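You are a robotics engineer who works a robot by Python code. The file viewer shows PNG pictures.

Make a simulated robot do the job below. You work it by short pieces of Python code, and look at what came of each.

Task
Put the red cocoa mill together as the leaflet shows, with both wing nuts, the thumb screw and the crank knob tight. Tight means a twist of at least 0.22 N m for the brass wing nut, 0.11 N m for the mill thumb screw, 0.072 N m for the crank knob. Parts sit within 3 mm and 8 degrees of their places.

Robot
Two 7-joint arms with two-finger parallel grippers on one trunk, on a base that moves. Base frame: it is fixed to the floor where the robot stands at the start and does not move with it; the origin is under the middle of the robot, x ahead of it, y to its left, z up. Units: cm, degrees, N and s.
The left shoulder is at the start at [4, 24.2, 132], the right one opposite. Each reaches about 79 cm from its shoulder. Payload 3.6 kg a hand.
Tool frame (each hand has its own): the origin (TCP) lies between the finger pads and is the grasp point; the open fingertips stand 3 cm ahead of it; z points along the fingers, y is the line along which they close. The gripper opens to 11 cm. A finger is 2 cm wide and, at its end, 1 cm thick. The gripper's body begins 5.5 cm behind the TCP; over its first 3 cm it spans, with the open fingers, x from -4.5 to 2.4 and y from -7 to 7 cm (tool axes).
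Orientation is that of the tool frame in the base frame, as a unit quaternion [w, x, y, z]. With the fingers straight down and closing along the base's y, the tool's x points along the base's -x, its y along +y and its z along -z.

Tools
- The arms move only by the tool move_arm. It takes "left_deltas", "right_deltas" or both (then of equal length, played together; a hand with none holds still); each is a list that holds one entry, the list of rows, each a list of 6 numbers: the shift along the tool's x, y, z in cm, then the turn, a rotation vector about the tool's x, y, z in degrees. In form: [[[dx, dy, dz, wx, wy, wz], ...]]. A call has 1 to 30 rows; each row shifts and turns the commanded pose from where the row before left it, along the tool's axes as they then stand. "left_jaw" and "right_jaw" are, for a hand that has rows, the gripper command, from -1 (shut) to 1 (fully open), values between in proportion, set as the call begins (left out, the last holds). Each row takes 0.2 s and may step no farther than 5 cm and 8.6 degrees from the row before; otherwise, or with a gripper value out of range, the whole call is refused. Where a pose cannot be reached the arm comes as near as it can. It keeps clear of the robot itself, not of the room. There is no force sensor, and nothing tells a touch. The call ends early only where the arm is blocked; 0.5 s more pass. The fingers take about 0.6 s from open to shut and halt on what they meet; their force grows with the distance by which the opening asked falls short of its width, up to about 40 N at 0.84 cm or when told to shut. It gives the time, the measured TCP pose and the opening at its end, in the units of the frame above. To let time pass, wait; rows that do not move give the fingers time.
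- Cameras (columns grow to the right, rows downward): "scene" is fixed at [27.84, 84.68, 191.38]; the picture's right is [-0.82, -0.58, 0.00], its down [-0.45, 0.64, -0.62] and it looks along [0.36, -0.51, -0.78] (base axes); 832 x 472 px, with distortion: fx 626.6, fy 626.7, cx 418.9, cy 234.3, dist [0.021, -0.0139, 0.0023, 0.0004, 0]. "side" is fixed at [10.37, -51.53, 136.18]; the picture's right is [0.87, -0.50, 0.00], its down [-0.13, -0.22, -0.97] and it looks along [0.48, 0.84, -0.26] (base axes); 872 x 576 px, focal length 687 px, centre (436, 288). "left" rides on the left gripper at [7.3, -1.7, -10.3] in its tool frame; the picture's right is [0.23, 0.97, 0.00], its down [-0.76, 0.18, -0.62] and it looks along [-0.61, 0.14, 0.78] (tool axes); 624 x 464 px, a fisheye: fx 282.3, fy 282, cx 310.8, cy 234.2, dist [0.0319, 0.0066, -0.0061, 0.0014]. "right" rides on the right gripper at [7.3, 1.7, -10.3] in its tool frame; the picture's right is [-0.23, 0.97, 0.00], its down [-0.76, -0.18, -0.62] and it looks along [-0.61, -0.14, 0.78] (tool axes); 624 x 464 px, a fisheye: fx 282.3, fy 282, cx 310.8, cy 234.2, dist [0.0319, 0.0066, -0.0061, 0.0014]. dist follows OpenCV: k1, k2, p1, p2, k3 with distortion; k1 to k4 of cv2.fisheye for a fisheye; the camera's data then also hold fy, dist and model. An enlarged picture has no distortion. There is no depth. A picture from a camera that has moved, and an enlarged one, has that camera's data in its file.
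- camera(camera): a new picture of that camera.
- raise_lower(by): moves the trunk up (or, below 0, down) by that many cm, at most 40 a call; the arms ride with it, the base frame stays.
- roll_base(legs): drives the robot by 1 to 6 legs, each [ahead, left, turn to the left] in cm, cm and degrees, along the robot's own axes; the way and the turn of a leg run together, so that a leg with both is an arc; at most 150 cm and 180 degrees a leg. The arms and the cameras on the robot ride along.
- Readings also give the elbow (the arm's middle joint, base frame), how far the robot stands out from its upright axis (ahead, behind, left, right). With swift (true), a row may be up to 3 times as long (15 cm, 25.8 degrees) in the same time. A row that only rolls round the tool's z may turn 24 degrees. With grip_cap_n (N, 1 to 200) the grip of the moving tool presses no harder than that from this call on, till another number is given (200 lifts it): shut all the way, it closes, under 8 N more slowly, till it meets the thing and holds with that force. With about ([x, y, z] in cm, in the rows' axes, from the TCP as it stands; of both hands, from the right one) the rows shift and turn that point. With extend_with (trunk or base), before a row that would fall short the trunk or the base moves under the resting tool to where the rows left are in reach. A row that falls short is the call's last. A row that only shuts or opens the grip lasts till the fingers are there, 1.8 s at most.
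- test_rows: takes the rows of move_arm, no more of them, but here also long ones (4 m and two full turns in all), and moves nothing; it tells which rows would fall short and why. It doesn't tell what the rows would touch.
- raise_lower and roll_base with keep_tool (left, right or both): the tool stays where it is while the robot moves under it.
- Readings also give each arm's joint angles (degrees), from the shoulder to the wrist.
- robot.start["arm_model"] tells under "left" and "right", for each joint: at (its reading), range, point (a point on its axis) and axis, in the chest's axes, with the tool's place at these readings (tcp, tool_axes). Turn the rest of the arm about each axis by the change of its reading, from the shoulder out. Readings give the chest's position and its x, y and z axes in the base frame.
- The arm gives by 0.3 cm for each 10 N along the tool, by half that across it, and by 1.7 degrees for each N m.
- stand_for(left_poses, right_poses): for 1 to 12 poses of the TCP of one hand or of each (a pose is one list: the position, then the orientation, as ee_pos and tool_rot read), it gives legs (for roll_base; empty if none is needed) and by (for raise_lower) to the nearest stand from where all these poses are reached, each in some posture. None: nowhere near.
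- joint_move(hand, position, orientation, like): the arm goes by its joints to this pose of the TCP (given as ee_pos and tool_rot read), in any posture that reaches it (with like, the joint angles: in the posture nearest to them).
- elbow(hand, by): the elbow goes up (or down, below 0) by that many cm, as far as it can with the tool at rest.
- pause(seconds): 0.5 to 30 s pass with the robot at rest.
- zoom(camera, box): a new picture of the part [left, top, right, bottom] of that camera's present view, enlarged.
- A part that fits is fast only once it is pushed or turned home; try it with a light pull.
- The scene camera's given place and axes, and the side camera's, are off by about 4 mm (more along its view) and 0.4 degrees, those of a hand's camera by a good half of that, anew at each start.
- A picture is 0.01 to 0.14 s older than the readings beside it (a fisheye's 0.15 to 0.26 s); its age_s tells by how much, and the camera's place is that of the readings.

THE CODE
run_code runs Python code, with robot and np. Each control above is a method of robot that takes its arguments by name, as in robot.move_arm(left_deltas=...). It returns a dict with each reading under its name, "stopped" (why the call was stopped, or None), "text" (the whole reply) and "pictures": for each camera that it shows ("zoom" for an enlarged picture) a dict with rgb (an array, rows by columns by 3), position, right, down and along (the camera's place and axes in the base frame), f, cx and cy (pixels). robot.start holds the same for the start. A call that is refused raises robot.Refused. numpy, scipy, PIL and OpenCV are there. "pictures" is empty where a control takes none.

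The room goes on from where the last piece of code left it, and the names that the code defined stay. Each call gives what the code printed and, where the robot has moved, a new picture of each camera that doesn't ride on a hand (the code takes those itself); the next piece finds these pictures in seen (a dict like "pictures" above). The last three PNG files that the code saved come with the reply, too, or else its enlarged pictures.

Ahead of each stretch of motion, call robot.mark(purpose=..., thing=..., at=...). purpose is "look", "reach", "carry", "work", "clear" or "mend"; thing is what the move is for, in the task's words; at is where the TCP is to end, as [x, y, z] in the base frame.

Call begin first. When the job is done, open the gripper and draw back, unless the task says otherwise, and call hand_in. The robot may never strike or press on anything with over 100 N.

Request:
begin()

```text
The code runs in /workdir/runs/start0.
clock: 0.0
left_ee_pos: [37.6, 32.31, 132.11]
left_tool_rot: [0.0, -0.001, 1.0, 0.0]
left_gripper_width: 10.97
left_joint angles: [134.7, 63.2, -104.8, 109.5, 163.9, -132.7, 96.1]
left_elbow: [16.89, 50.63, 142.36]
right_ee_pos: [41.04, -2.79, 135.25]
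right_tool_rot: [-0.001, 0.001, 1.0, -0.001]
right_gripper_width: 11.0
right_joint angles: [128.2, 14.1, -95.3, 84.8, -96.8, 119.0, -149.3]
right_elbow: [29.66, -29.12, 149.45]
trunk travel left (down, up): [-43.4, 32.9]
robot x, y, heading: [0.12, -0.61, 0.2]
stands out: [46.7, 27.0, 57.8, 35.3]
chest position: [2.06, 0.02, 132.03]
chest axes: [[0.9985, 0.0, -0.0548], [0.0, 1.0, -0.0002], [0.0548, 0.0002, 0.9985]]
at 0 s; pictures: scene, side
```

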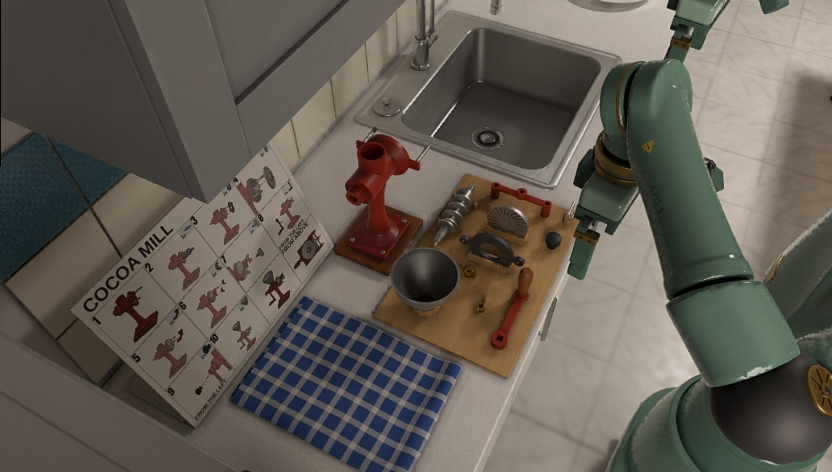

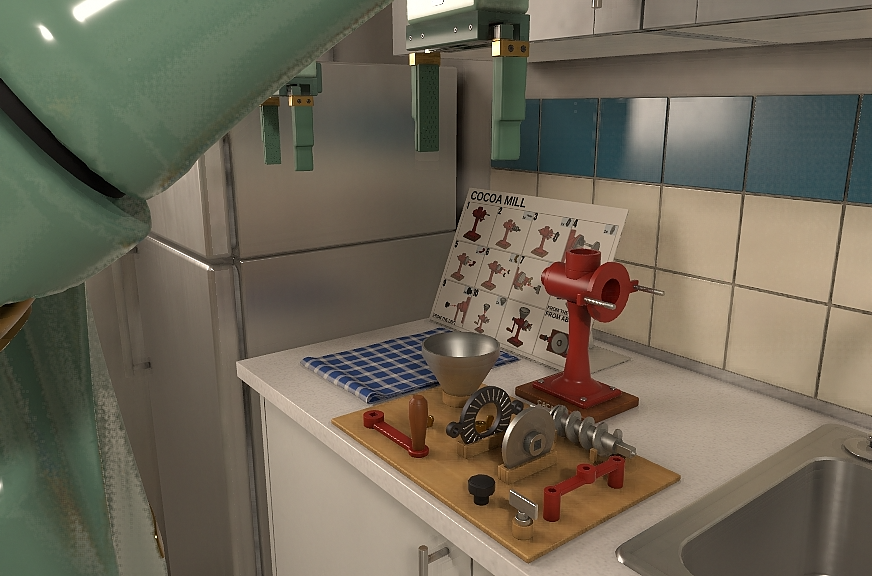

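```python
from PIL import Image
import os
print(robot.start.keys())
print(robot.start['arm_model'])
def sv(p,name):
    Image.fromarray(p['rgb']).save(name)
r=robot.zoom(camera='scene',box=[60,130,340,430]); print(r['text']); print({k:v for k,v in r['pictures']['zoom'].items() if k!='rgb'}, r['pictures']['zoom']['rgb'].shape)
sv(r['pictures']['zoom'],'a.png')
r=robot.zoom(camera='side',box=[425,180,635,375]); sv(r['pictures']['zoom'],'b.png')
r=robot.zoom(camera='scene',box=[330,120,590,385]); sv(r['pictures']['zoom'],'c.png')
```

```text
dict_keys(['stopped', 'text', 'clock', 'left_ee_pos', 'left_tool_rot', 'left_gripper_width', 'left_joint angles', 'left_elbow', 'right_ee_pos', 'right_tool_rot', 'right_gripper_width', 'right_joint angles', 'right_elbow', 'trunk travel left (down, up)', 'robot x, y, heading', 'stands out', 'chest position', 'chest axes', 'pictures', 'arm_model'])
{'left': {'at': [134.65, 63.23, -104.8, 109.52, 163.86, -132.75, 96.1], 'range': [[-66.0, 170.0], [-23.0, 147.0], [-147.0, 147.0], [2.0, 144.0], [-164.0, 164.0], [-164.0, 164.0], [-172.0, 172.0]], 'point': [[1.94, 17.35, 0.03], [1.94, 24.15, 0.03], [4.94, 32.51, 2.99], [14.25, 50.74, 11.15], [21.81, 46.23, 15.15], [34.36, 32.35, 20.93], [34.66, 32.35, 15.44]], 'axis': [[0.0, -1.0, -0.0001], [-0.7031, -0.0001, 0.7111], [-0.3203, -0.8928, -0.3168], [0.5176, 0.1152, -0.8479], [-0.6408, 0.7088, -0.2949], [-0.8875, 0.0912, 0.4517], [-0.0554, 0.0003, 0.9985]], 'slides': [False, False, False, False, False, False, False], 'tcp': [35.41, 32.35, 1.96], 'tool_axes': [[-0.9985, -0.0012, -0.0554], [-0.0011, 1.0, -0.0003], [0.0554, -0.0003, -0.9985]]}, 'right': {'at': [128.17, 14.11, -95.33, 84.78, -96.76, 119.01, -149.33], 'range': [[-66.0, 170.0], [-23.0, 147.0], [-147.0, 147.0], [2.0, 144.0], [-164.0, 164.0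], [-164.0, 164.0], [-172.0, 172.0]], 'point': [[1.94, -17.39, 0.02], [1.94, -24.19, 0.02], [9.08, -26.47, 5.63], [26.45, -28.98, 18.95], [31.51, -21.29, 21.88], [37.71, -2.89, 24.46], [38.01, -2.89, 18.97]], 'axis': [[0.0, -1.0, -0.0001], [0.6183, 0.0001, -0.786], [0.7623, -0.2438, 0.5996], [-0.5978, 0.09, 0.7966], [0.3165, 0.9395, 0.1314], [-0.4141, 0.745, -0.5229], [0.0543, 0.0006, -0.9985]], 'slides': [False, False, False, False, False, False, False], 'tcp': [38.74, -2.88, 5.49], 'tool_axes': [[-0.9985, -0.0002, -0.0543], [-0.0003, 1.0, 0.0006], [0.0543, 0.0006, -0.9985]]}}
1.58 times; it has an f, cx and cy of its own
{'position': array([ 27.84,  84.68, 191.38]), 'right': array([-0.8171, -0.5764,  0.    ]), 'down': array([-0.4519,  0.6407, -0.6207]), 'along': array([ 0.3578, -0.5072, -0.784 ]), 'f': 992.1, 'cx': 659.6, 'cy': 165.1, 'age_s': 0.092} (474, 832, 3)
at 0 s; pictures: a.png, b.png, c.png
```

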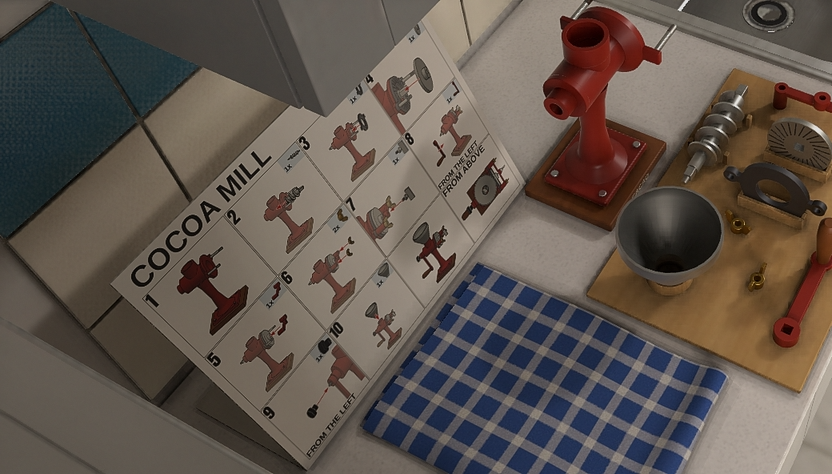

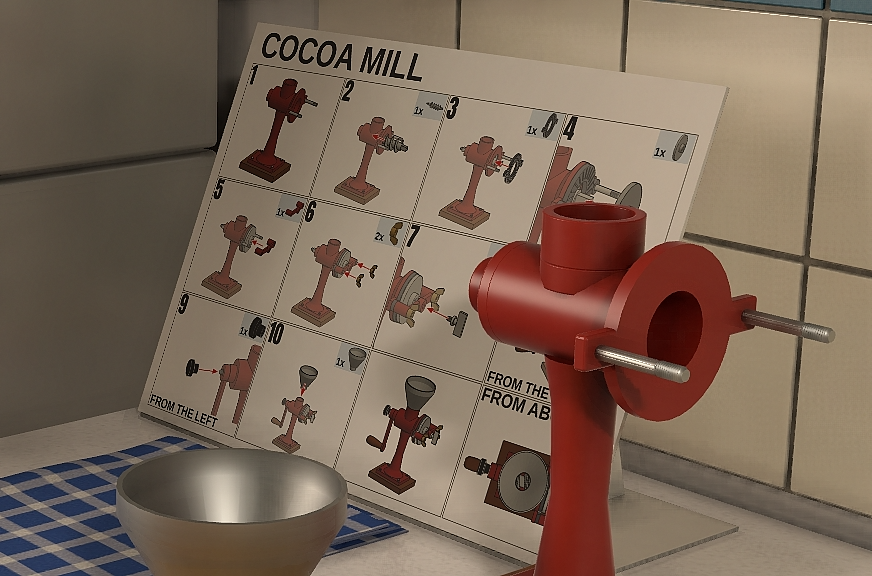

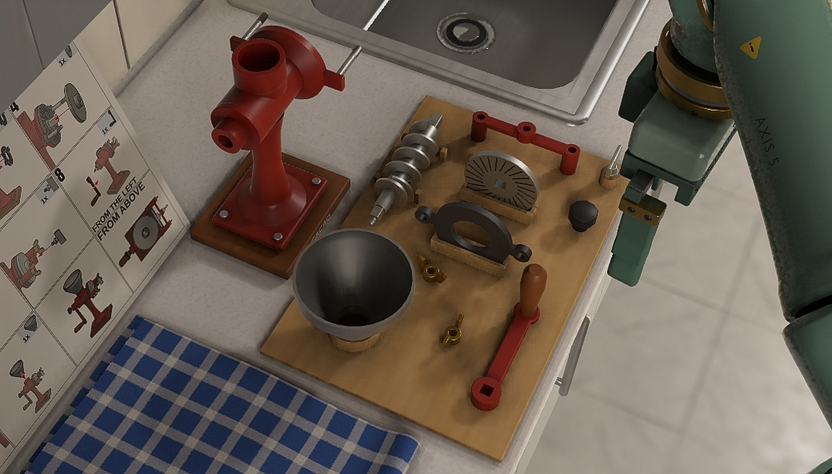

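```python
def zoom(cam,box,name=None):
    r=robot.zoom(camera=cam,box=[int(b) for b in box]); p=r['pictures']['zoom']
    if name: sv(p,name)
    return p
zoom('side',[465,190,555,255],'a.png')
zoom('side',[440,240,530,305],'b.png')
zoom('side',[510,205,610,275],'c.png')
```

```text
at 0 s; pictures: a.png, b.png, c.png
```

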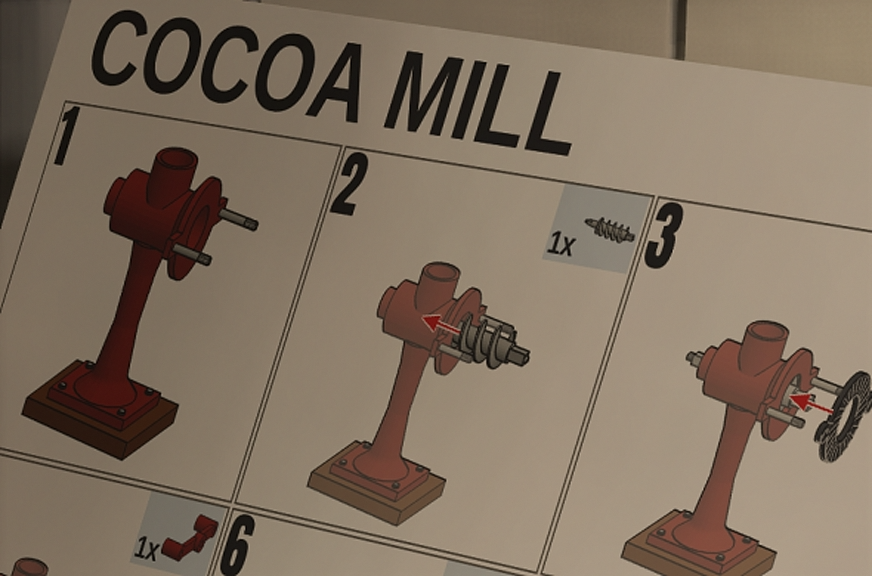

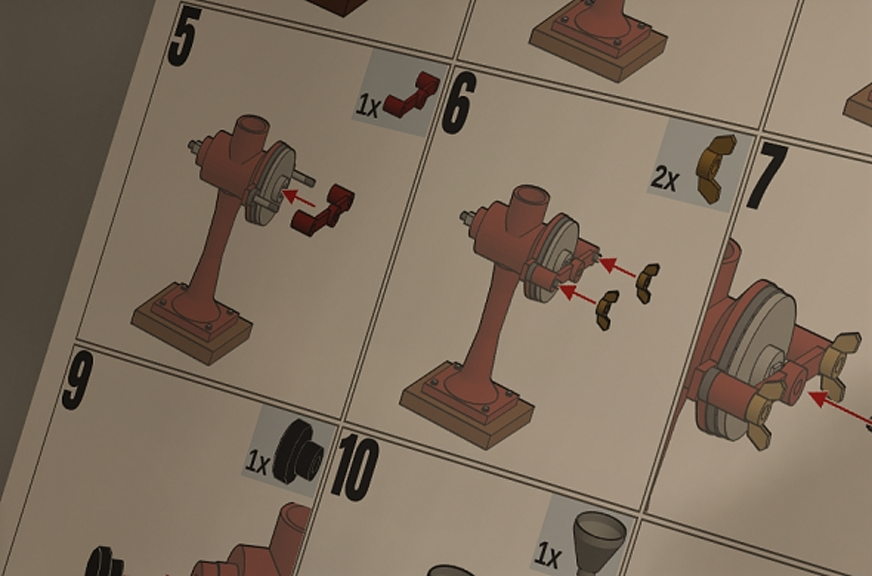

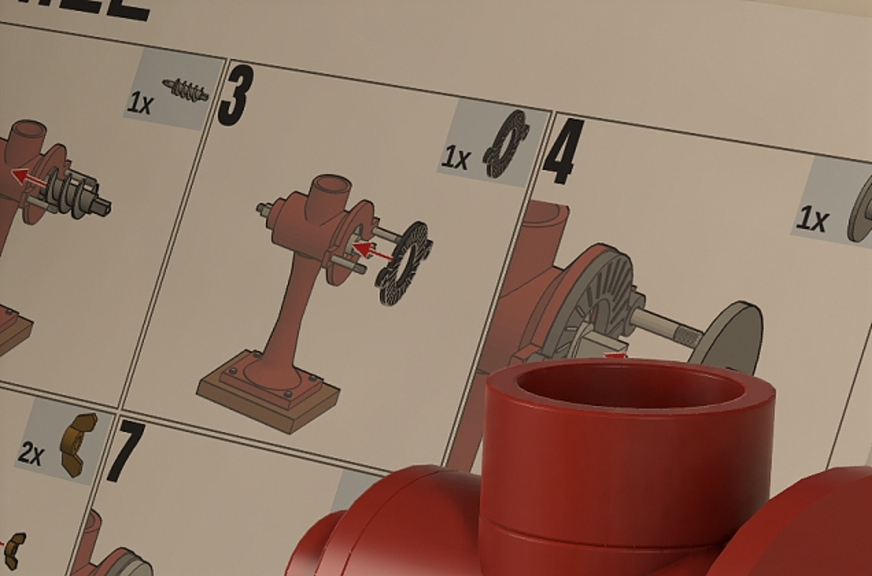

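```python
zoom('scene',[200,150,320,230],'a.png')
zoom('scene',[215,200,335,290],'b.png')
zoom('scene',[160,260,300,380],'c.png')
```

```text
at 0 s; pictures: a.png, b.png, c.png
```

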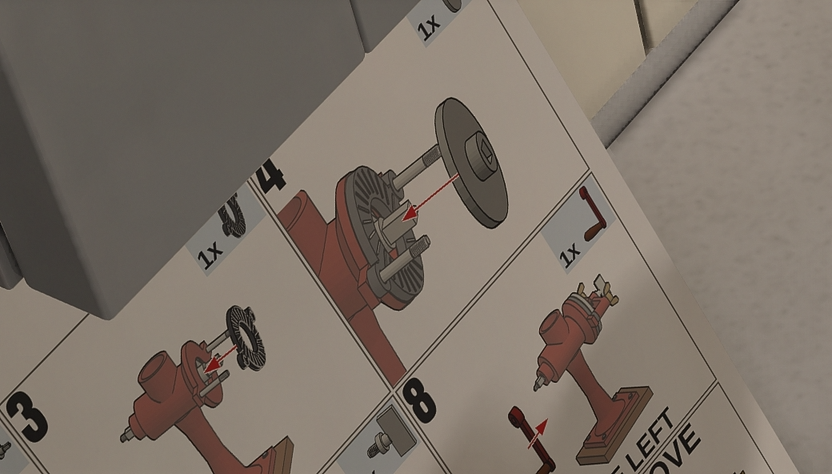

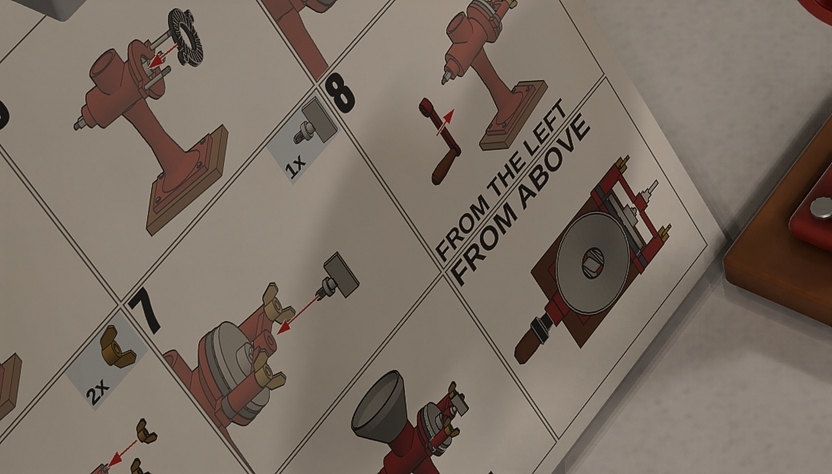

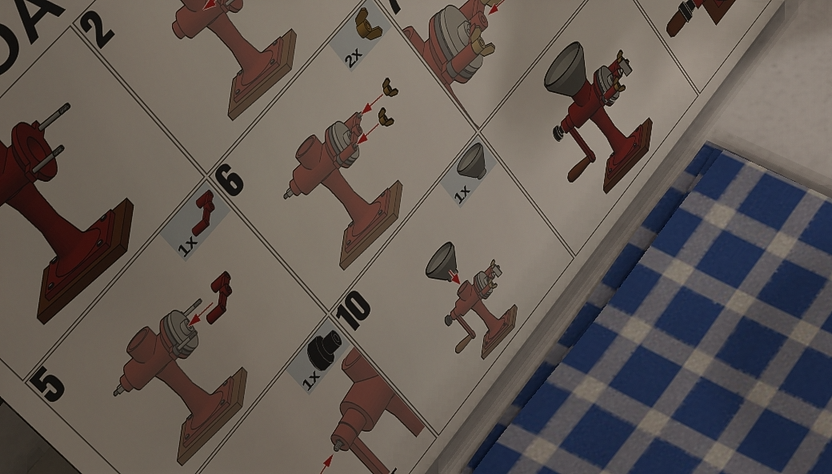

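```python
zoom('side',[540,385,660,470],'a.png')
zoom('side',[440,370,570,490],'b.png')
zoom('side',[455,440,635,550],'c.png')
```

```text
at 0 s; pictures: a.png, b.png, c.png
```

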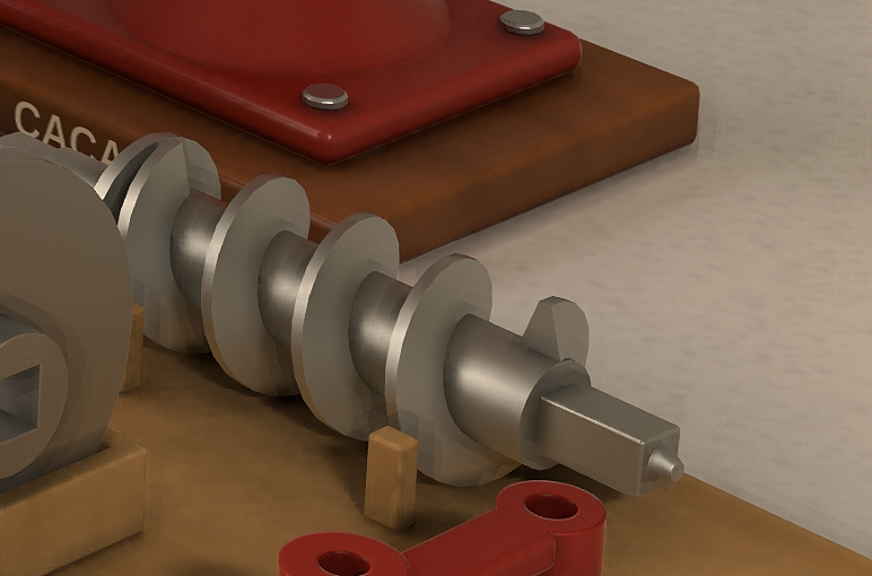

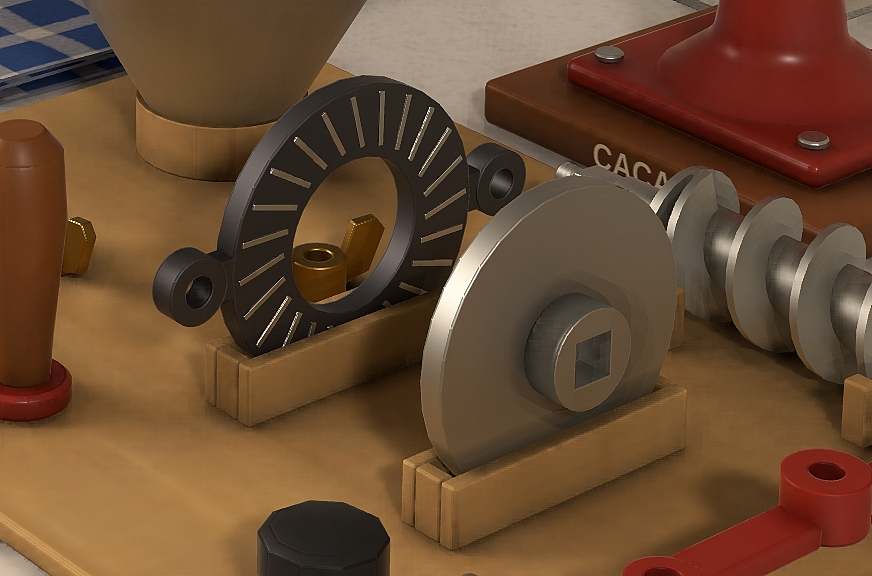

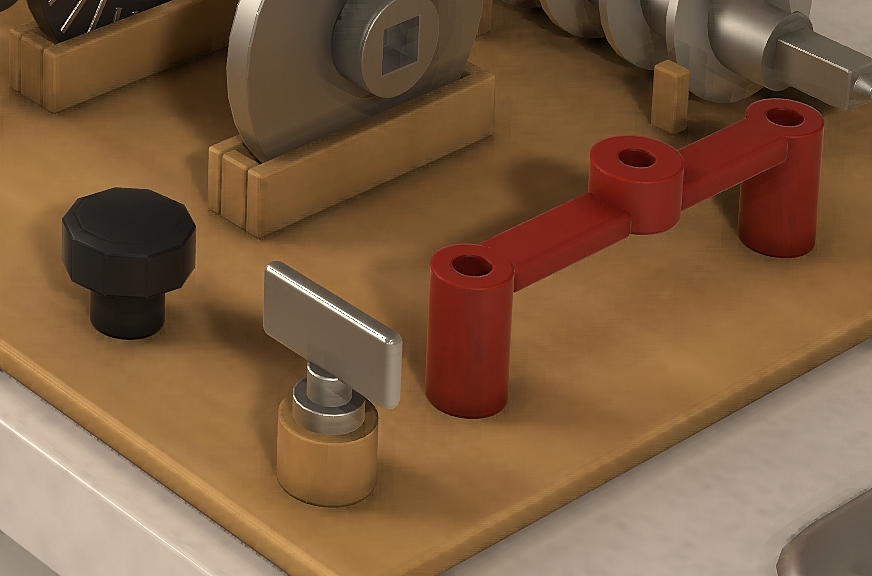

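```python
zoom('scene',[420,175,560,255],'a.png')
zoom('scene',[445,220,585,300],'b.png')
zoom('scene',[420,270,560,360],'c.png')
```

```text
at 0 s; pictures: a.png, b.png, c.png
```

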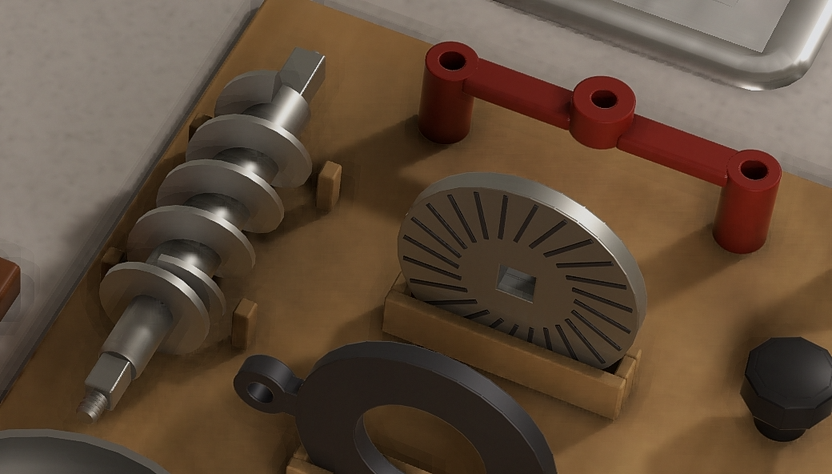

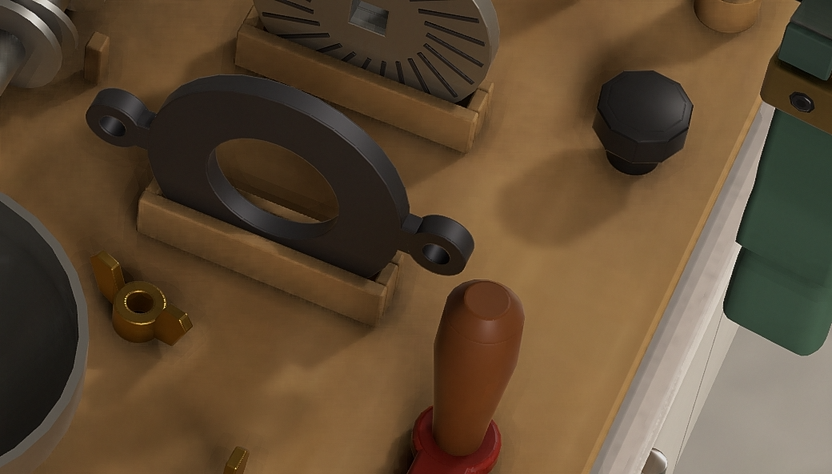

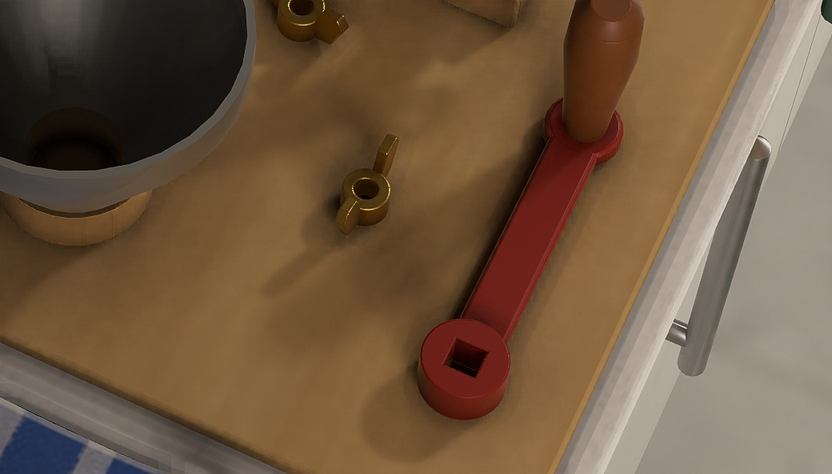

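```python
zoom('scene',[320,120,460,215],'a.png')
zoom('side',[530,235,675,335],'b.png')
zoom('side',[345,320,510,470],'c.png')
```

```text
at 0 s; pictures: a.png, b.png, c.png
```

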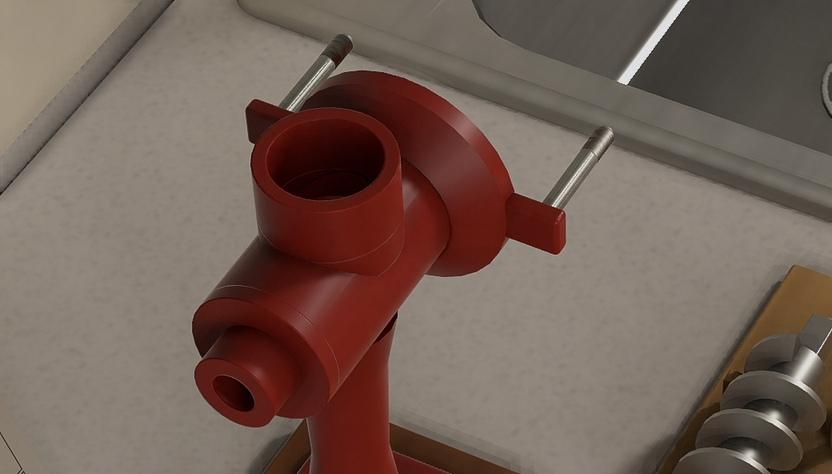

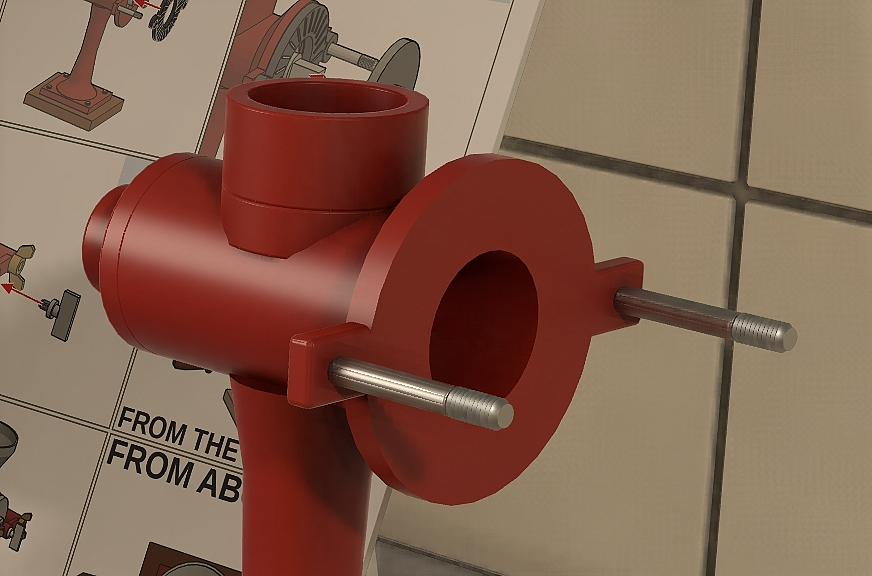

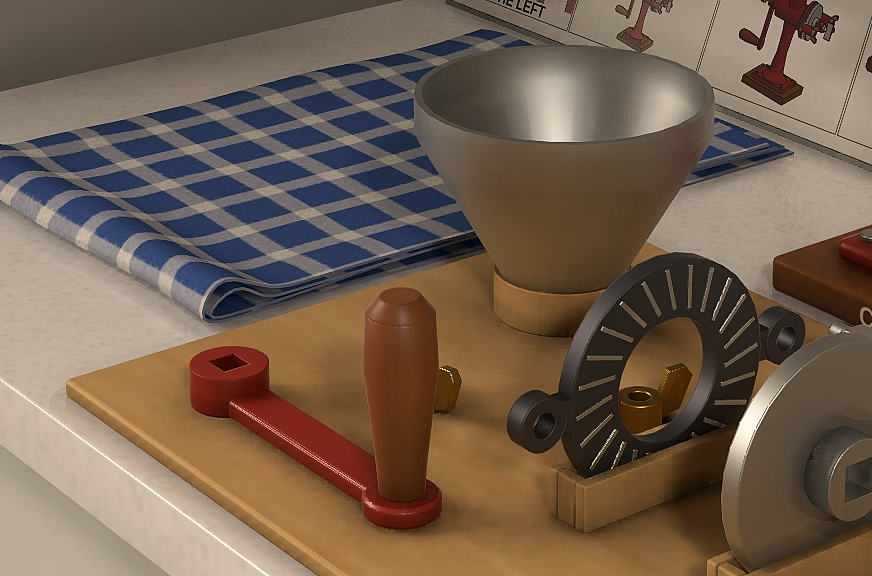

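```python
import cv2, pickle
from scipy.spatial.transform import Rotation as Rot
from scipy.optimize import least_squares
np.set_printoptions(precision=3,suppress=True,linewidth=160)
Z={}
def zoom(cam,box,name=None,key=None):
    r=robot.zoom(camera=cam,box=[int(b) for b in box]); p=r['pictures']['zoom']; p['cam']=cam
    if name: sv(p,name)
    if key: Z[key]=p
    return p
for k,(c,b) in dict(s_aug=('side',[540,385,660,470]),s_bur=('side',[440,370,570,490]),s_bri=('side',[455,440,635,550]),
   c_aug=('scene',[420,175,560,255]),c_ring=('scene',[445,220,585,300]),c_crank=('scene',[420,270,560,360]),
   c_mill=('scene',[320,120,460,215]),s_mill=('side',[530,235,675,335]),s_crank=('side',[345,320,510,470]),c_all=('scene',[330,120,590,385])).items():
    p=zoom(c,b,key=k); print(k,{a:v for a,v in p.items() if a!='rgb'})
for c in ['scene','side']:
    print({a:v for a,v in robot.start['pictures'][c].items() if a!='rgb'})
for c in ['left','right']:
    p=robot.camera(camera=c)['pictures'][c]; print({a:v for a,v in p.items() if a!='rgb'}); sv(p,c+'.png'); Z[c+'0']=p
```

```text
s_aug {'position': array([ 10.37, -51.53, 136.18]), 'right': array([ 0.865, -0.501,  0.   ]), 'down': array([-0.129, -0.222, -0.967]), 'along': array([ 0.484,  0.836, -0.257]), 'f': 4652.6, 'cx': -675.3, 'cy': -657.3, 'age_s': 0.088, 'cam': 'side'}
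s_bur {'position': array([ 10.37, -51.53, 136.18]), 'right': array([ 0.865, -0.501,  0.   ]), 'down': array([-0.129, -0.222, -0.967]), 'along': array([ 0.484,  0.836, -0.257]), 'f': 3295.6, 'cx': 104.8, 'cy': -393.6, 'age_s': 0.088, 'cam': 'side'}
s_bri {'position': array([ 10.37, -51.53, 136.18]), 'right': array([ 0.865, -0.501,  0.   ]), 'down': array([-0.129, -0.222, -0.967]), 'along': array([ 0.484,  0.836, -0.257]), 'f': 3326.1, 'cx': -92.0, 'cy': -714.8, 'age_s': 0.088, 'cam': 'side'}
c_aug {'position': array([ 27.84,  84.68, 191.38]), 'right': array([-0.817, -0.576,  0.   ]), 'down': array([-0.452,  0.641, -0.621]), 'along': array([ 0.358, -0.507, -0.784]), 'f': 3710.9, 'cx': -4.8, 'cy': 351.1, 'age_s': 0.092, 'cam': 'scene'}
c_ring {'position': array([ 27.84,  84.68, 191.38]), 'right': array([-0.817, -0.576,  0.   ]), 'down': array([-0.452,  0.641, -0.621]), 'along': array([ 0.358, -0.507, -0.784]), 'f': 3710.9, 'cx': -152.3, 'cy': 84.9, 'age_s': 0.092, 'cam': 'scene'}
c_crank {'position': array([ 27.84,  84.68, 191.38]), 'right': array([-0.817, -0.576,  0.   ]), 'down': array([-0.452,  0.641, -0.621]), 'along': array([ 0.358, -0.507, -0.784]), 'f': 3303.7, 'cx': 41.6, 'cy': -187.7, 'age_s': 0.092, 'cam': 'scene'}
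c_mill {'position': array([ 27.84,  84.68, 191.38]), 'right': array([-0.817, -0.576,  0.   ]), 'down': array([-0.452,  0.641, -0.621]), 'along': array([ 0.358, -0.507, -0.784]), 'f': 3122.6, 'cx': 559.8, 'cy': 569.7, 'age_s': 0.092, 'cam': 'scene'}
s_mill {'position': array([ 10.37, -51.53, 136.18]), 'right': array([ 0.865, -0.501,  0.   ]), 'down': array([-0.129, -0.222, -0.967]), 'along': array([ 0.484,  0.836, -0.257]), 'f': 3954.7, 'cx': -523.0, 'cy': 305.3, 'age_s': 0.088, 'cam': 'side'}
s_crank {'position': array([ 10.37, -51.53, 136.18]), 'right': array([ 0.865, -0.501,  0.   ]), 'down': array([-0.129, -0.222, -0.967]), 'along': array([ 0.484,  0.836, -0.257]), 'f': 2636.5, 'cx': 468.6, 'cy': -122.9, 'age_s': 0.088, 'cam': 'side'}
c_all {'position': array([ 27.84,  84.68, 191.38]), 'right': array([-0.817, -0.576,  0.   ]), 'down': array([-0.452,  0.641, -0.621]), 'along': array([ 0.358, -0.507, -0.784]), 'f': 1121.6, 'cx': 342.6, 'cy': 204.5, 'age_s': 0.092, 'cam': 'scene'}
{'position': array([ 27.84,  84.68, 191.38]), 'right': array([-0.817, -0.576,  0.   ]), 'down': array([-0.452,  0.641, -0.621]), 'along': array([ 0.358, -0.507, -0.784]), 'f': 626.6, 'cx': 418.9, 'cy': 234.3, 'fy': 626.7, 'dist': array([ 0.021, -0.014,  0.002,  0.   ,  0.   ]), 'model': 'radial', 'age_s': 0.092}
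{'position': array([ 10.37, -51.53, 136.18]), 'right': array([ 0.865, -0.501,  0.   ]), 'down': array([-0.129, -0.222, -0.967]), 'along': array([ 0.484,  0.836, -0.257]), 'f': 686.6, 'cx': 436.0, 'cy': 288.0, 'age_s': 0.088}
{'position': array([ 30.17,  30.59, 142.25]), 'right': array([-0.228,  0.974, -0.   ]), 'down': array([0.761, 0.178, 0.624]), 'along': array([ 0.607,  0.142, -0.782]), 'f': 282.3, 'cx': 310.8, 'cy': 234.2, 'fy': 282.0, 'dist': array([ 0.032,  0.007, -0.006,  0.001]), 'model': 'fisheye', 'age_s': 0.167}
{'position': array([ 33.8 ,  -1.13, 145.89]), 'right': array([0.227, 0.974, 0.001]), 'down': array([ 0.763, -0.178,  0.621]), 'along': array([ 0.605, -0.14 , -0.784]), 'f': 282.3, 'cx': 310.8, 'cy': 234.2, 'fy': 282.0, 'dist': array([ 0.032,  0.007, -0.006,  0.001]), 'model': 'fisheye', 'age_s': 0.204}
at 0 s; pictures: left.png, right.png
```

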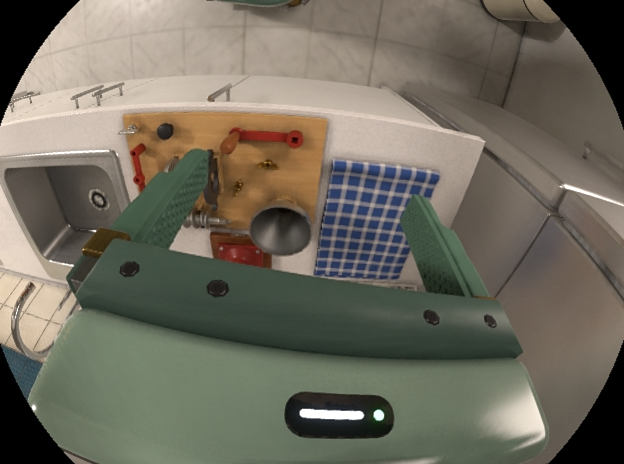

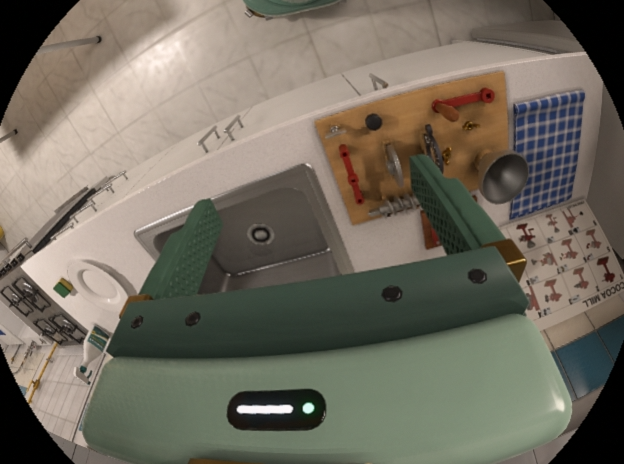

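```python
def ray(p,uv):
    u,v=uv
    d=p['right']*(u-p['cx'])/p['f']+p['down']*(v-p['cy'])/p['f']+p['along']
    return np.array(p['position'],float),d/np.linalg.norm(d)
def proj(p,X):
    d=np.atleast_2d(X)-p['position']; z=d@p['along']
    return np.stack([p['cx']+p['f']*(d@p['right'])/z,p['cy']+p['f']*(d@p['down'])/z],-1).squeeze()
def tri(*obs):
    A=np.zeros((3,3));b=np.zeros(3);rs=[]
    for k,uv in obs:
        o,d=ray(Z[k] if isinstance(k,str) else k,uv); M=np.eye(3)-np.outer(d,d);A+=M;b+=M@o;rs.append((o,M))
    X=np.linalg.solve(A,b)
    return X,[round(float(np.linalg.norm(M@(X-o))),2) for o,M in rs]
print('stud near tip',tri(('c_mill',(604,133)),('s_mill',(504,415))))
print('stud far tip',tri(('c_mill',(344,40)),('s_mill',(789,338))))
print('hopper hole',tri(('c_mill',(326,157)),('s_mill',(327,97))))
print('bridge near',tri(('c_aug',(754,169)),('s_bri',(472,265))))
print('bridge mid',tri(('c_aug',(603,98)),('s_bri',(636,158))))
print('bridge far',tri(('c_aug',(452,60)),('s_bri',(785,118))))
print('knob top',tri(('c_ring',(643,103)),('s_bri',(130,217))))
print('crank hole',tri(('c_crank',(466,356)),('s_crank',(229,362))))
print('handle top',tri(('c_ring',(486,299)),('s_crank',(400,296))))
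print('wingnut1',tri(('c_ring',(139,301)),('s_bur',(319,256))))
p=zoom('right',[310,60,530,240],'a.png','r0_all');print({a:v for a,v in p.items() if a!='rgb'})
p=zoom('left',[110,100,330,280],'b.png','l0_all');print({a:v for a,v in p.items() if a!='rgb'})
```

```text
stud near tip (array([ 75.948,  13.68 , 109.713]), [0.14, 0.14])
stud far tip (array([ 87.113,  15.179, 109.683]), [0.16, 0.16])
hopper hole (array([ 80.098,  24.814, 114.917]), [0.1, 0.1])
bridge near (array([55.242,  0.588, 95.016]), [0.19, 0.19])
bridge mid (array([60.841,  1.361, 95.768]), [0.16, 0.16])
bridge far (array([66.412,  2.088, 94.915]), [0.18, 0.18])
knob top (array([50.279,  7.18 , 94.347]), [0.2, 0.2])
crank hole (array([47.919, 31.79 , 93.107]), [0.29, 0.29])
handle top (array([49.422, 20.871, 99.664]), [0.2, 0.2])
wingnut1 (array([60.289, 22.48 , 92.583]), [0.25, 0.25])
{'position': array([ 33.8 ,  -1.13, 145.89]), 'right': array([0.227, 0.974, 0.001]), 'down': array([ 0.763, -0.178,  0.621]), 'along': array([ 0.605, -0.14 , -0.784]), 'f': 554.3, 'cx': 1.6, 'cy': 552.3, 'age_s': 0.204, 'cam': 'right'}
{'position': array([ 30.17,  30.59, 142.25]), 'right': array([-0.228,  0.974, -0.   ]), 'down': array([0.761, 0.178, 0.624]), 'along': array([ 0.607,  0.142, -0.782]), 'f': 628.6, 'cx': 577.7, 'cy': 444.2, 'age_s': 0.167, 'cam': 'left'}
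at 0 s; pictures: a.png, b.png
```

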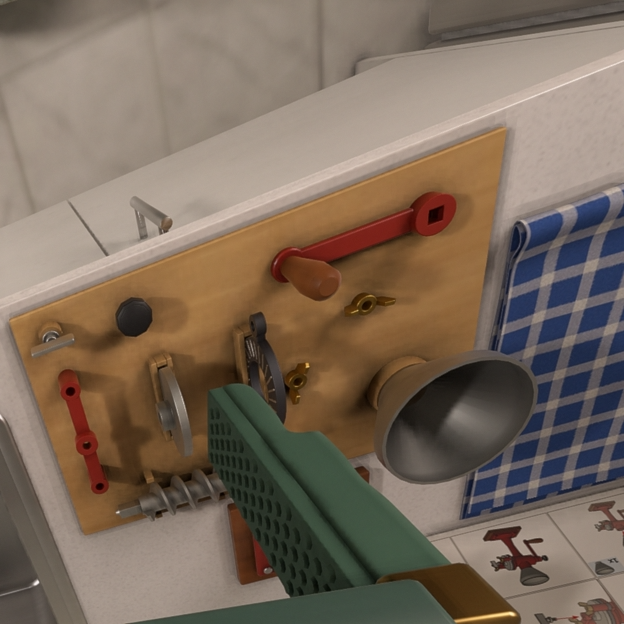

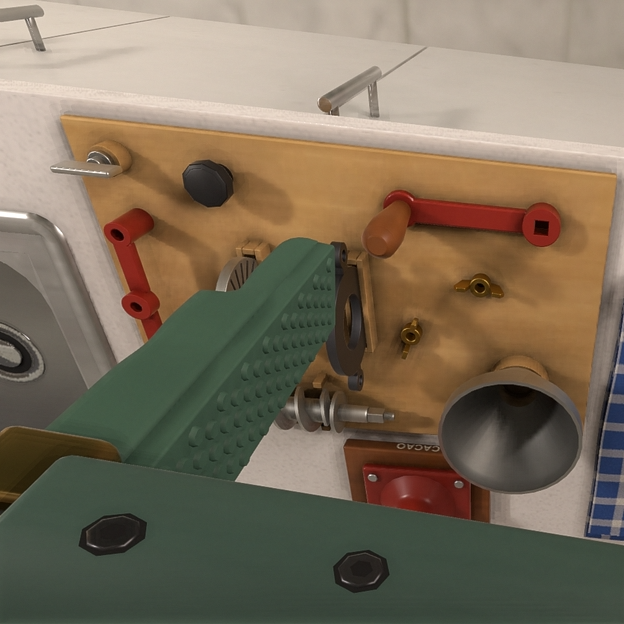

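```python
zoom('scene',[0,0,480,272],'a.png','c_cab')
zoom('side',[380,0,872,325],'b.png','s_cab')
zoom('scene',[330,170,450,280],'c.png','c_base')
def quat(R):
    q=Rot.from_matrix(R).as_quat(); return [q[3],q[0],q[1],q[2]]
def q2R(q): return Rot.from_quat([q[1],q[2],q[3],q[0]]).as_matrix()
def Rzx(z,x):
    z=np.array(z,float);z/=np.linalg.norm(z);x=np.array(x,float);x=x-z*(x@z);x/=np.linalg.norm(x);return np.stack([x,np.cross(z,x),z],1)
th=np.radians(7.6);ex=np.array([np.cos(th),np.sin(th),0]);ey=np.array([-np.sin(th),np.cos(th),0]);ez=np.array([0,0,1.])
def P(p,R): return [float(a) for a in list(p)+quat(R)]
rp=[P([87.3,13.5,109.7],Rzx(ey,ez)),P([76,12,109.7],Rzx(ey,ez)),P([88,8,109.7],Rzx(ey,ez)),P([60,22,94],Rzx(-ez,-ex)),P([47,1,96],Rzx(-ez,-ex))]
lp=[P([79,34,109.7],Rzx(-ey,ez)),P([78,40,109.7],Rzx(-ey,ez)),P([48,31,94],Rzx(-ez,-ex))]
print(robot.stand_for(right_poses=rp))
print(robot.stand_for(left_poses=lp))
print(robot.stand_for(left_poses=lp,right_poses=rp))
```

```text
{'stopped': None, 'text': 'legs: [[15.0, 0.0, 0.0], [0.0, 0.0, 30.0]]\nby: -40.0', 'legs': [[15.0, 0.0, 0.0], [0.0, 0.0, 30.0]], 'by': -40.0, 'pictures': {}}
{'stopped': None, 'text': 'legs: [[15.0, 22.5, 0.0]]\nby: -30.0', 'legs': [[15.0, 22.5, 0.0]], 'by': -30.0, 'pictures': {}}
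{'stopped': None, 'text': 'legs: [[15.0, 7.5, 0.0], [0.0, 0.0, 15.0]]\nby: -40.0', 'legs': [[15.0, 7.5, 0.0], [0.0, 0.0, 15.0]], 'by': -40.0, 'pictures': {}}
at 0 s; pictures: scene, side, a.png, b.png, c.png
```

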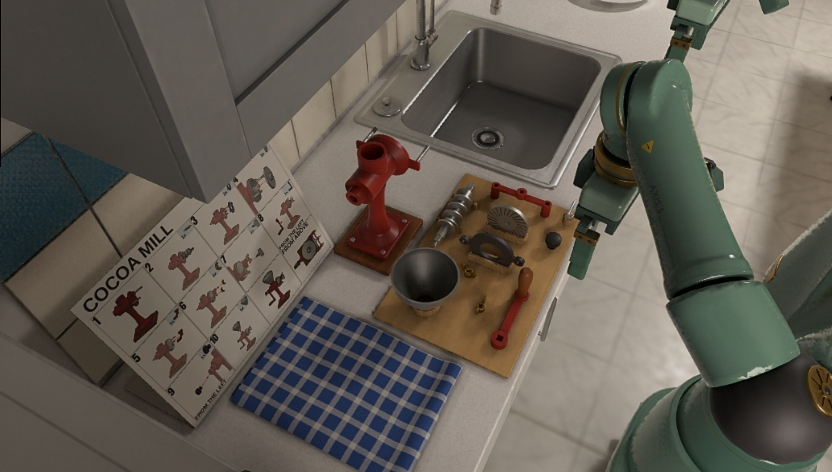

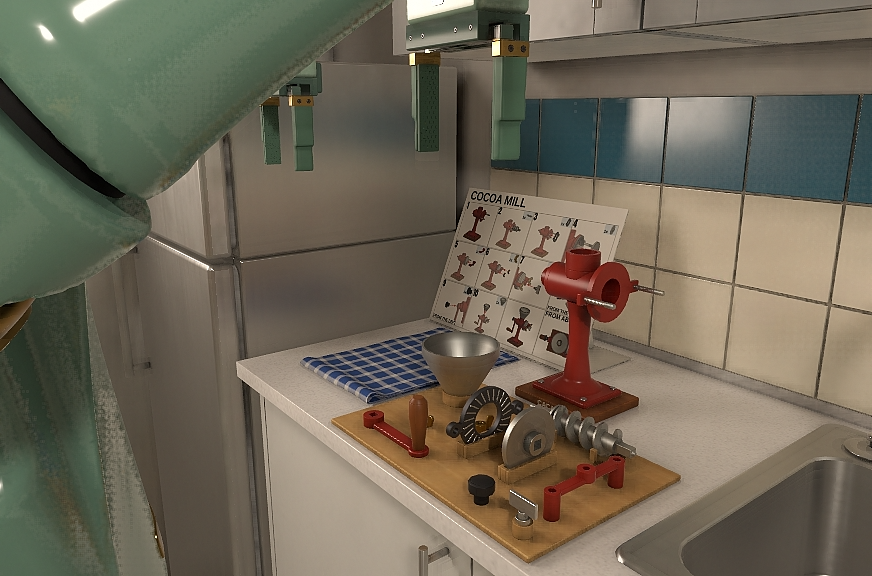

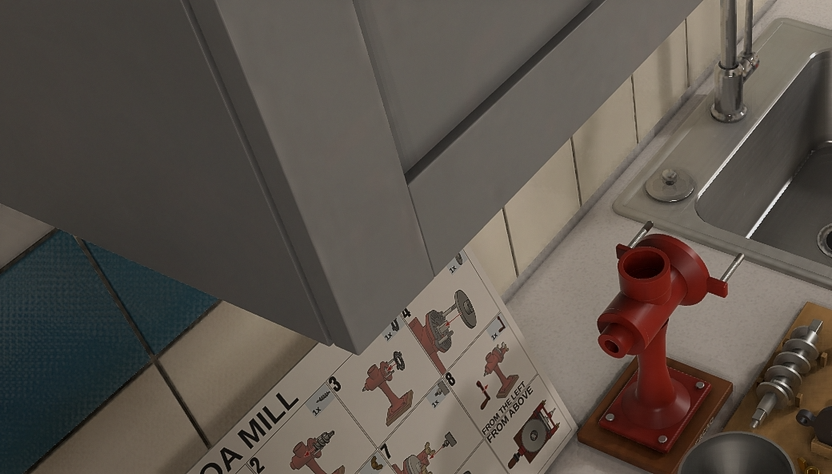

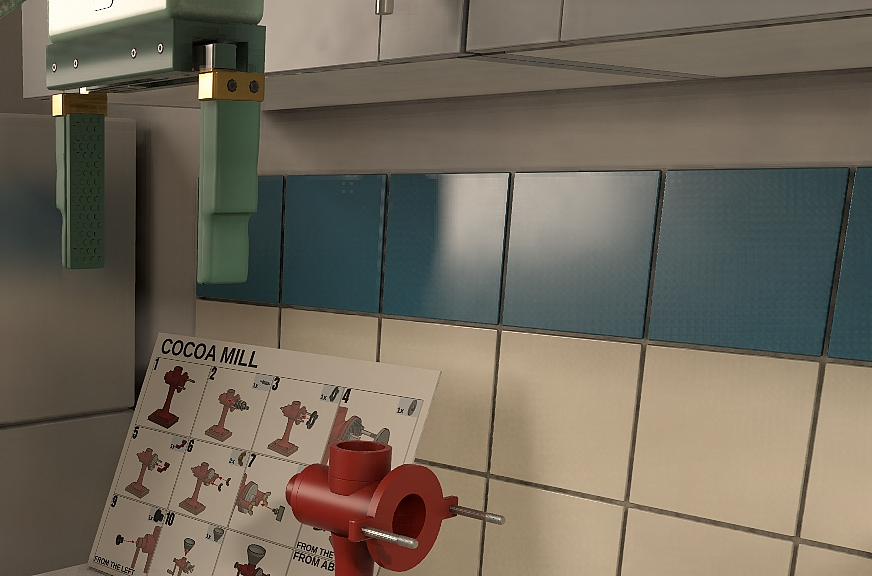

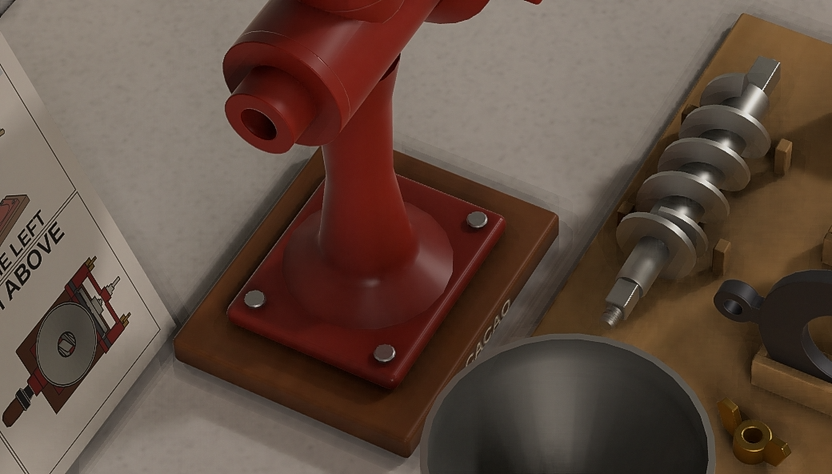

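```python
Z['scene0']=seen['scene'];Z['side0']=seen['side']
def ray(p,uv):
    u,v=uv
    x=(u-p['cx'])/p['f'];y=(v-p['cy'])/p.get('fy',p['f'])
    if p.get('model')=='radial':
        x,y=cv2.undistortPoints(np.array([[[x,y]]],float),np.eye(3),np.array(p['dist'],float)).ravel()
        d=p['right']*x+p['down']*y+p['along']
    elif p.get('model')=='fisheye':
        td=np.hypot(x,y);t=td;k=p['dist']
        for i in range(30): t=td/(1+k[0]*t**2+k[1]*t**4+k[2]*t**6+k[3]*t**8)
        d=(p['right']*x+p['down']*y)/max(td,1e-9)*np.sin(t)+p['along']*np.cos(t)
    else: d=p['right']*x+p['down']*y+p['along']
    return np.array(p['position'],float),d/np.linalg.norm(d)
def onpl(k,uv,z=90,n=(0,0,1)):
    o,d=ray(Z[k] if isinstance(k,str) else k,uv);n=np.array(n,float);return o+d*(z-o@n)/(d@n)
RM=np.stack([ex,ey,ez],1)
def m(X): return np.array(X)@RM
print('board corners')
for a,b in [((467,174),(680,476)),((509,374),(333,420))]:
    X,e=tri(('scene0',a),('side0',b));print(X,m(X),e)
for uv in [(237,362),(480,556),(616,552),(830,423),(630,340),(860,418)]:
    X=onpl('side0',uv,90);print('side',uv,X,m(X))
for uv in [(479,470),(560,290),(335,251),(195,425),(355,122),(555,186),(420,68),(300,165),(233,402),(462,365),(303,296)]:
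    X=onpl('scene0',uv,90);print('scene',uv,X,m(X))
X,e=tri(('c_cab',(355,353)),('s_cab',(23,97)));print('cab corner',X,m(X),e)
X,e=tri(('scene0',(72,310)),('side0',(470,188)));print('leaflet TL',X,m(X),e)
for uv in [(30,110),(100,145),(300,110)]:
    X=onpl('left0',uv,90);print(X,m(X))
for uv in [(210,2),(250,7),(290,7)]:
    X=onpl('left0',uv,20);print('base',X,m(X))
zoom('left',[150,0,370,120],'a.png')
zoom('right',[200,0,400,120],'b.png')
zoom('right',[0,150,250,420],'c.png')
```

```text
board corners
[74.918 -0.271 91.367] [ 74.224 -10.177  91.367] [0.33, 0.33]
[43.325 36.105 91.528] [47.72  30.058 91.528] [0.3, 0.3]
side (237, 362) [38.503 71.099 90.   ] [47.568 65.383 90.   ]
side (480, 556) [46.05   0.762 90.   ] [45.747 -5.335 90.   ]
side (616, 552) [59.028 -5.973 90.   ] [ 57.719 -13.728  90.   ]
side (830, 423) [109.209   0.711  90.   ] [108.344 -13.739  90.   ]
side (630, 340) [111.104  43.432  90.   ] [115.872  28.356  90.   ]
side (860, 418) [114.863  -0.584  90.   ] [113.777 -15.77   90.   ]
scene (479, 470) [38.896 52.499 90.   ] [45.497 46.894 90.   ]
scene (560, 290) [44.046 14.595 90.   ] [45.589  8.642 90.   ]
scene (335, 251) [85.483 32.375 90.   ] [89.013 20.784 90.   ]
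scene (195, 425) [81.24  73.354 90.   ] [90.228 61.965 90.   ]
scene (355, 122) [106.533  -0.209  90.   ] [105.569 -14.297  90.   ]
scene (555, 186) [57.498 -9.202 90.   ] [ 55.776 -16.726  90.   ]
scene (420, 68) [105.829 -26.369  90.   ] [101.412 -40.134  90.   ]
scene (300, 165) [107.607  18.246  90.   ] [109.075   3.854  90.   ]
scene (233, 402) [79.002 66.919 90.   ] [87.159 55.883 90.   ]
scene (462, 365) [50.902 38.774 90.   ] [55.583 31.701 90.   ]
scene (303, 296) [83.556 44.155 90.   ] [88.662 32.716 90.   ]
cab corner [ 68.259  63.574 145.012] [ 76.068  53.988 145.012] [0.09, 0.09]
leaflet TL [ 92.002  74.984 118.687] [101.111  62.158 118.687] [0.24, 0.24]
[ 48.729 -35.009  90.   ] [ 43.67  -41.146  90.   ]
[ 56.506 -12.116  90.   ] [ 54.407 -19.482  90.   ]
[42.835 31.504 90.   ] [46.625 25.562 90.   ]
base [ 20.17  -12.551  20.   ] [ 18.332 -15.109  20.   ]
base [20.606  4.092 20.   ] [20.967  1.331 20.   ]
base [18.05  19.506 20.   ] [20.471 16.947 20.   ]
at 0 s; pictures: a.png, b.png, c.png
```

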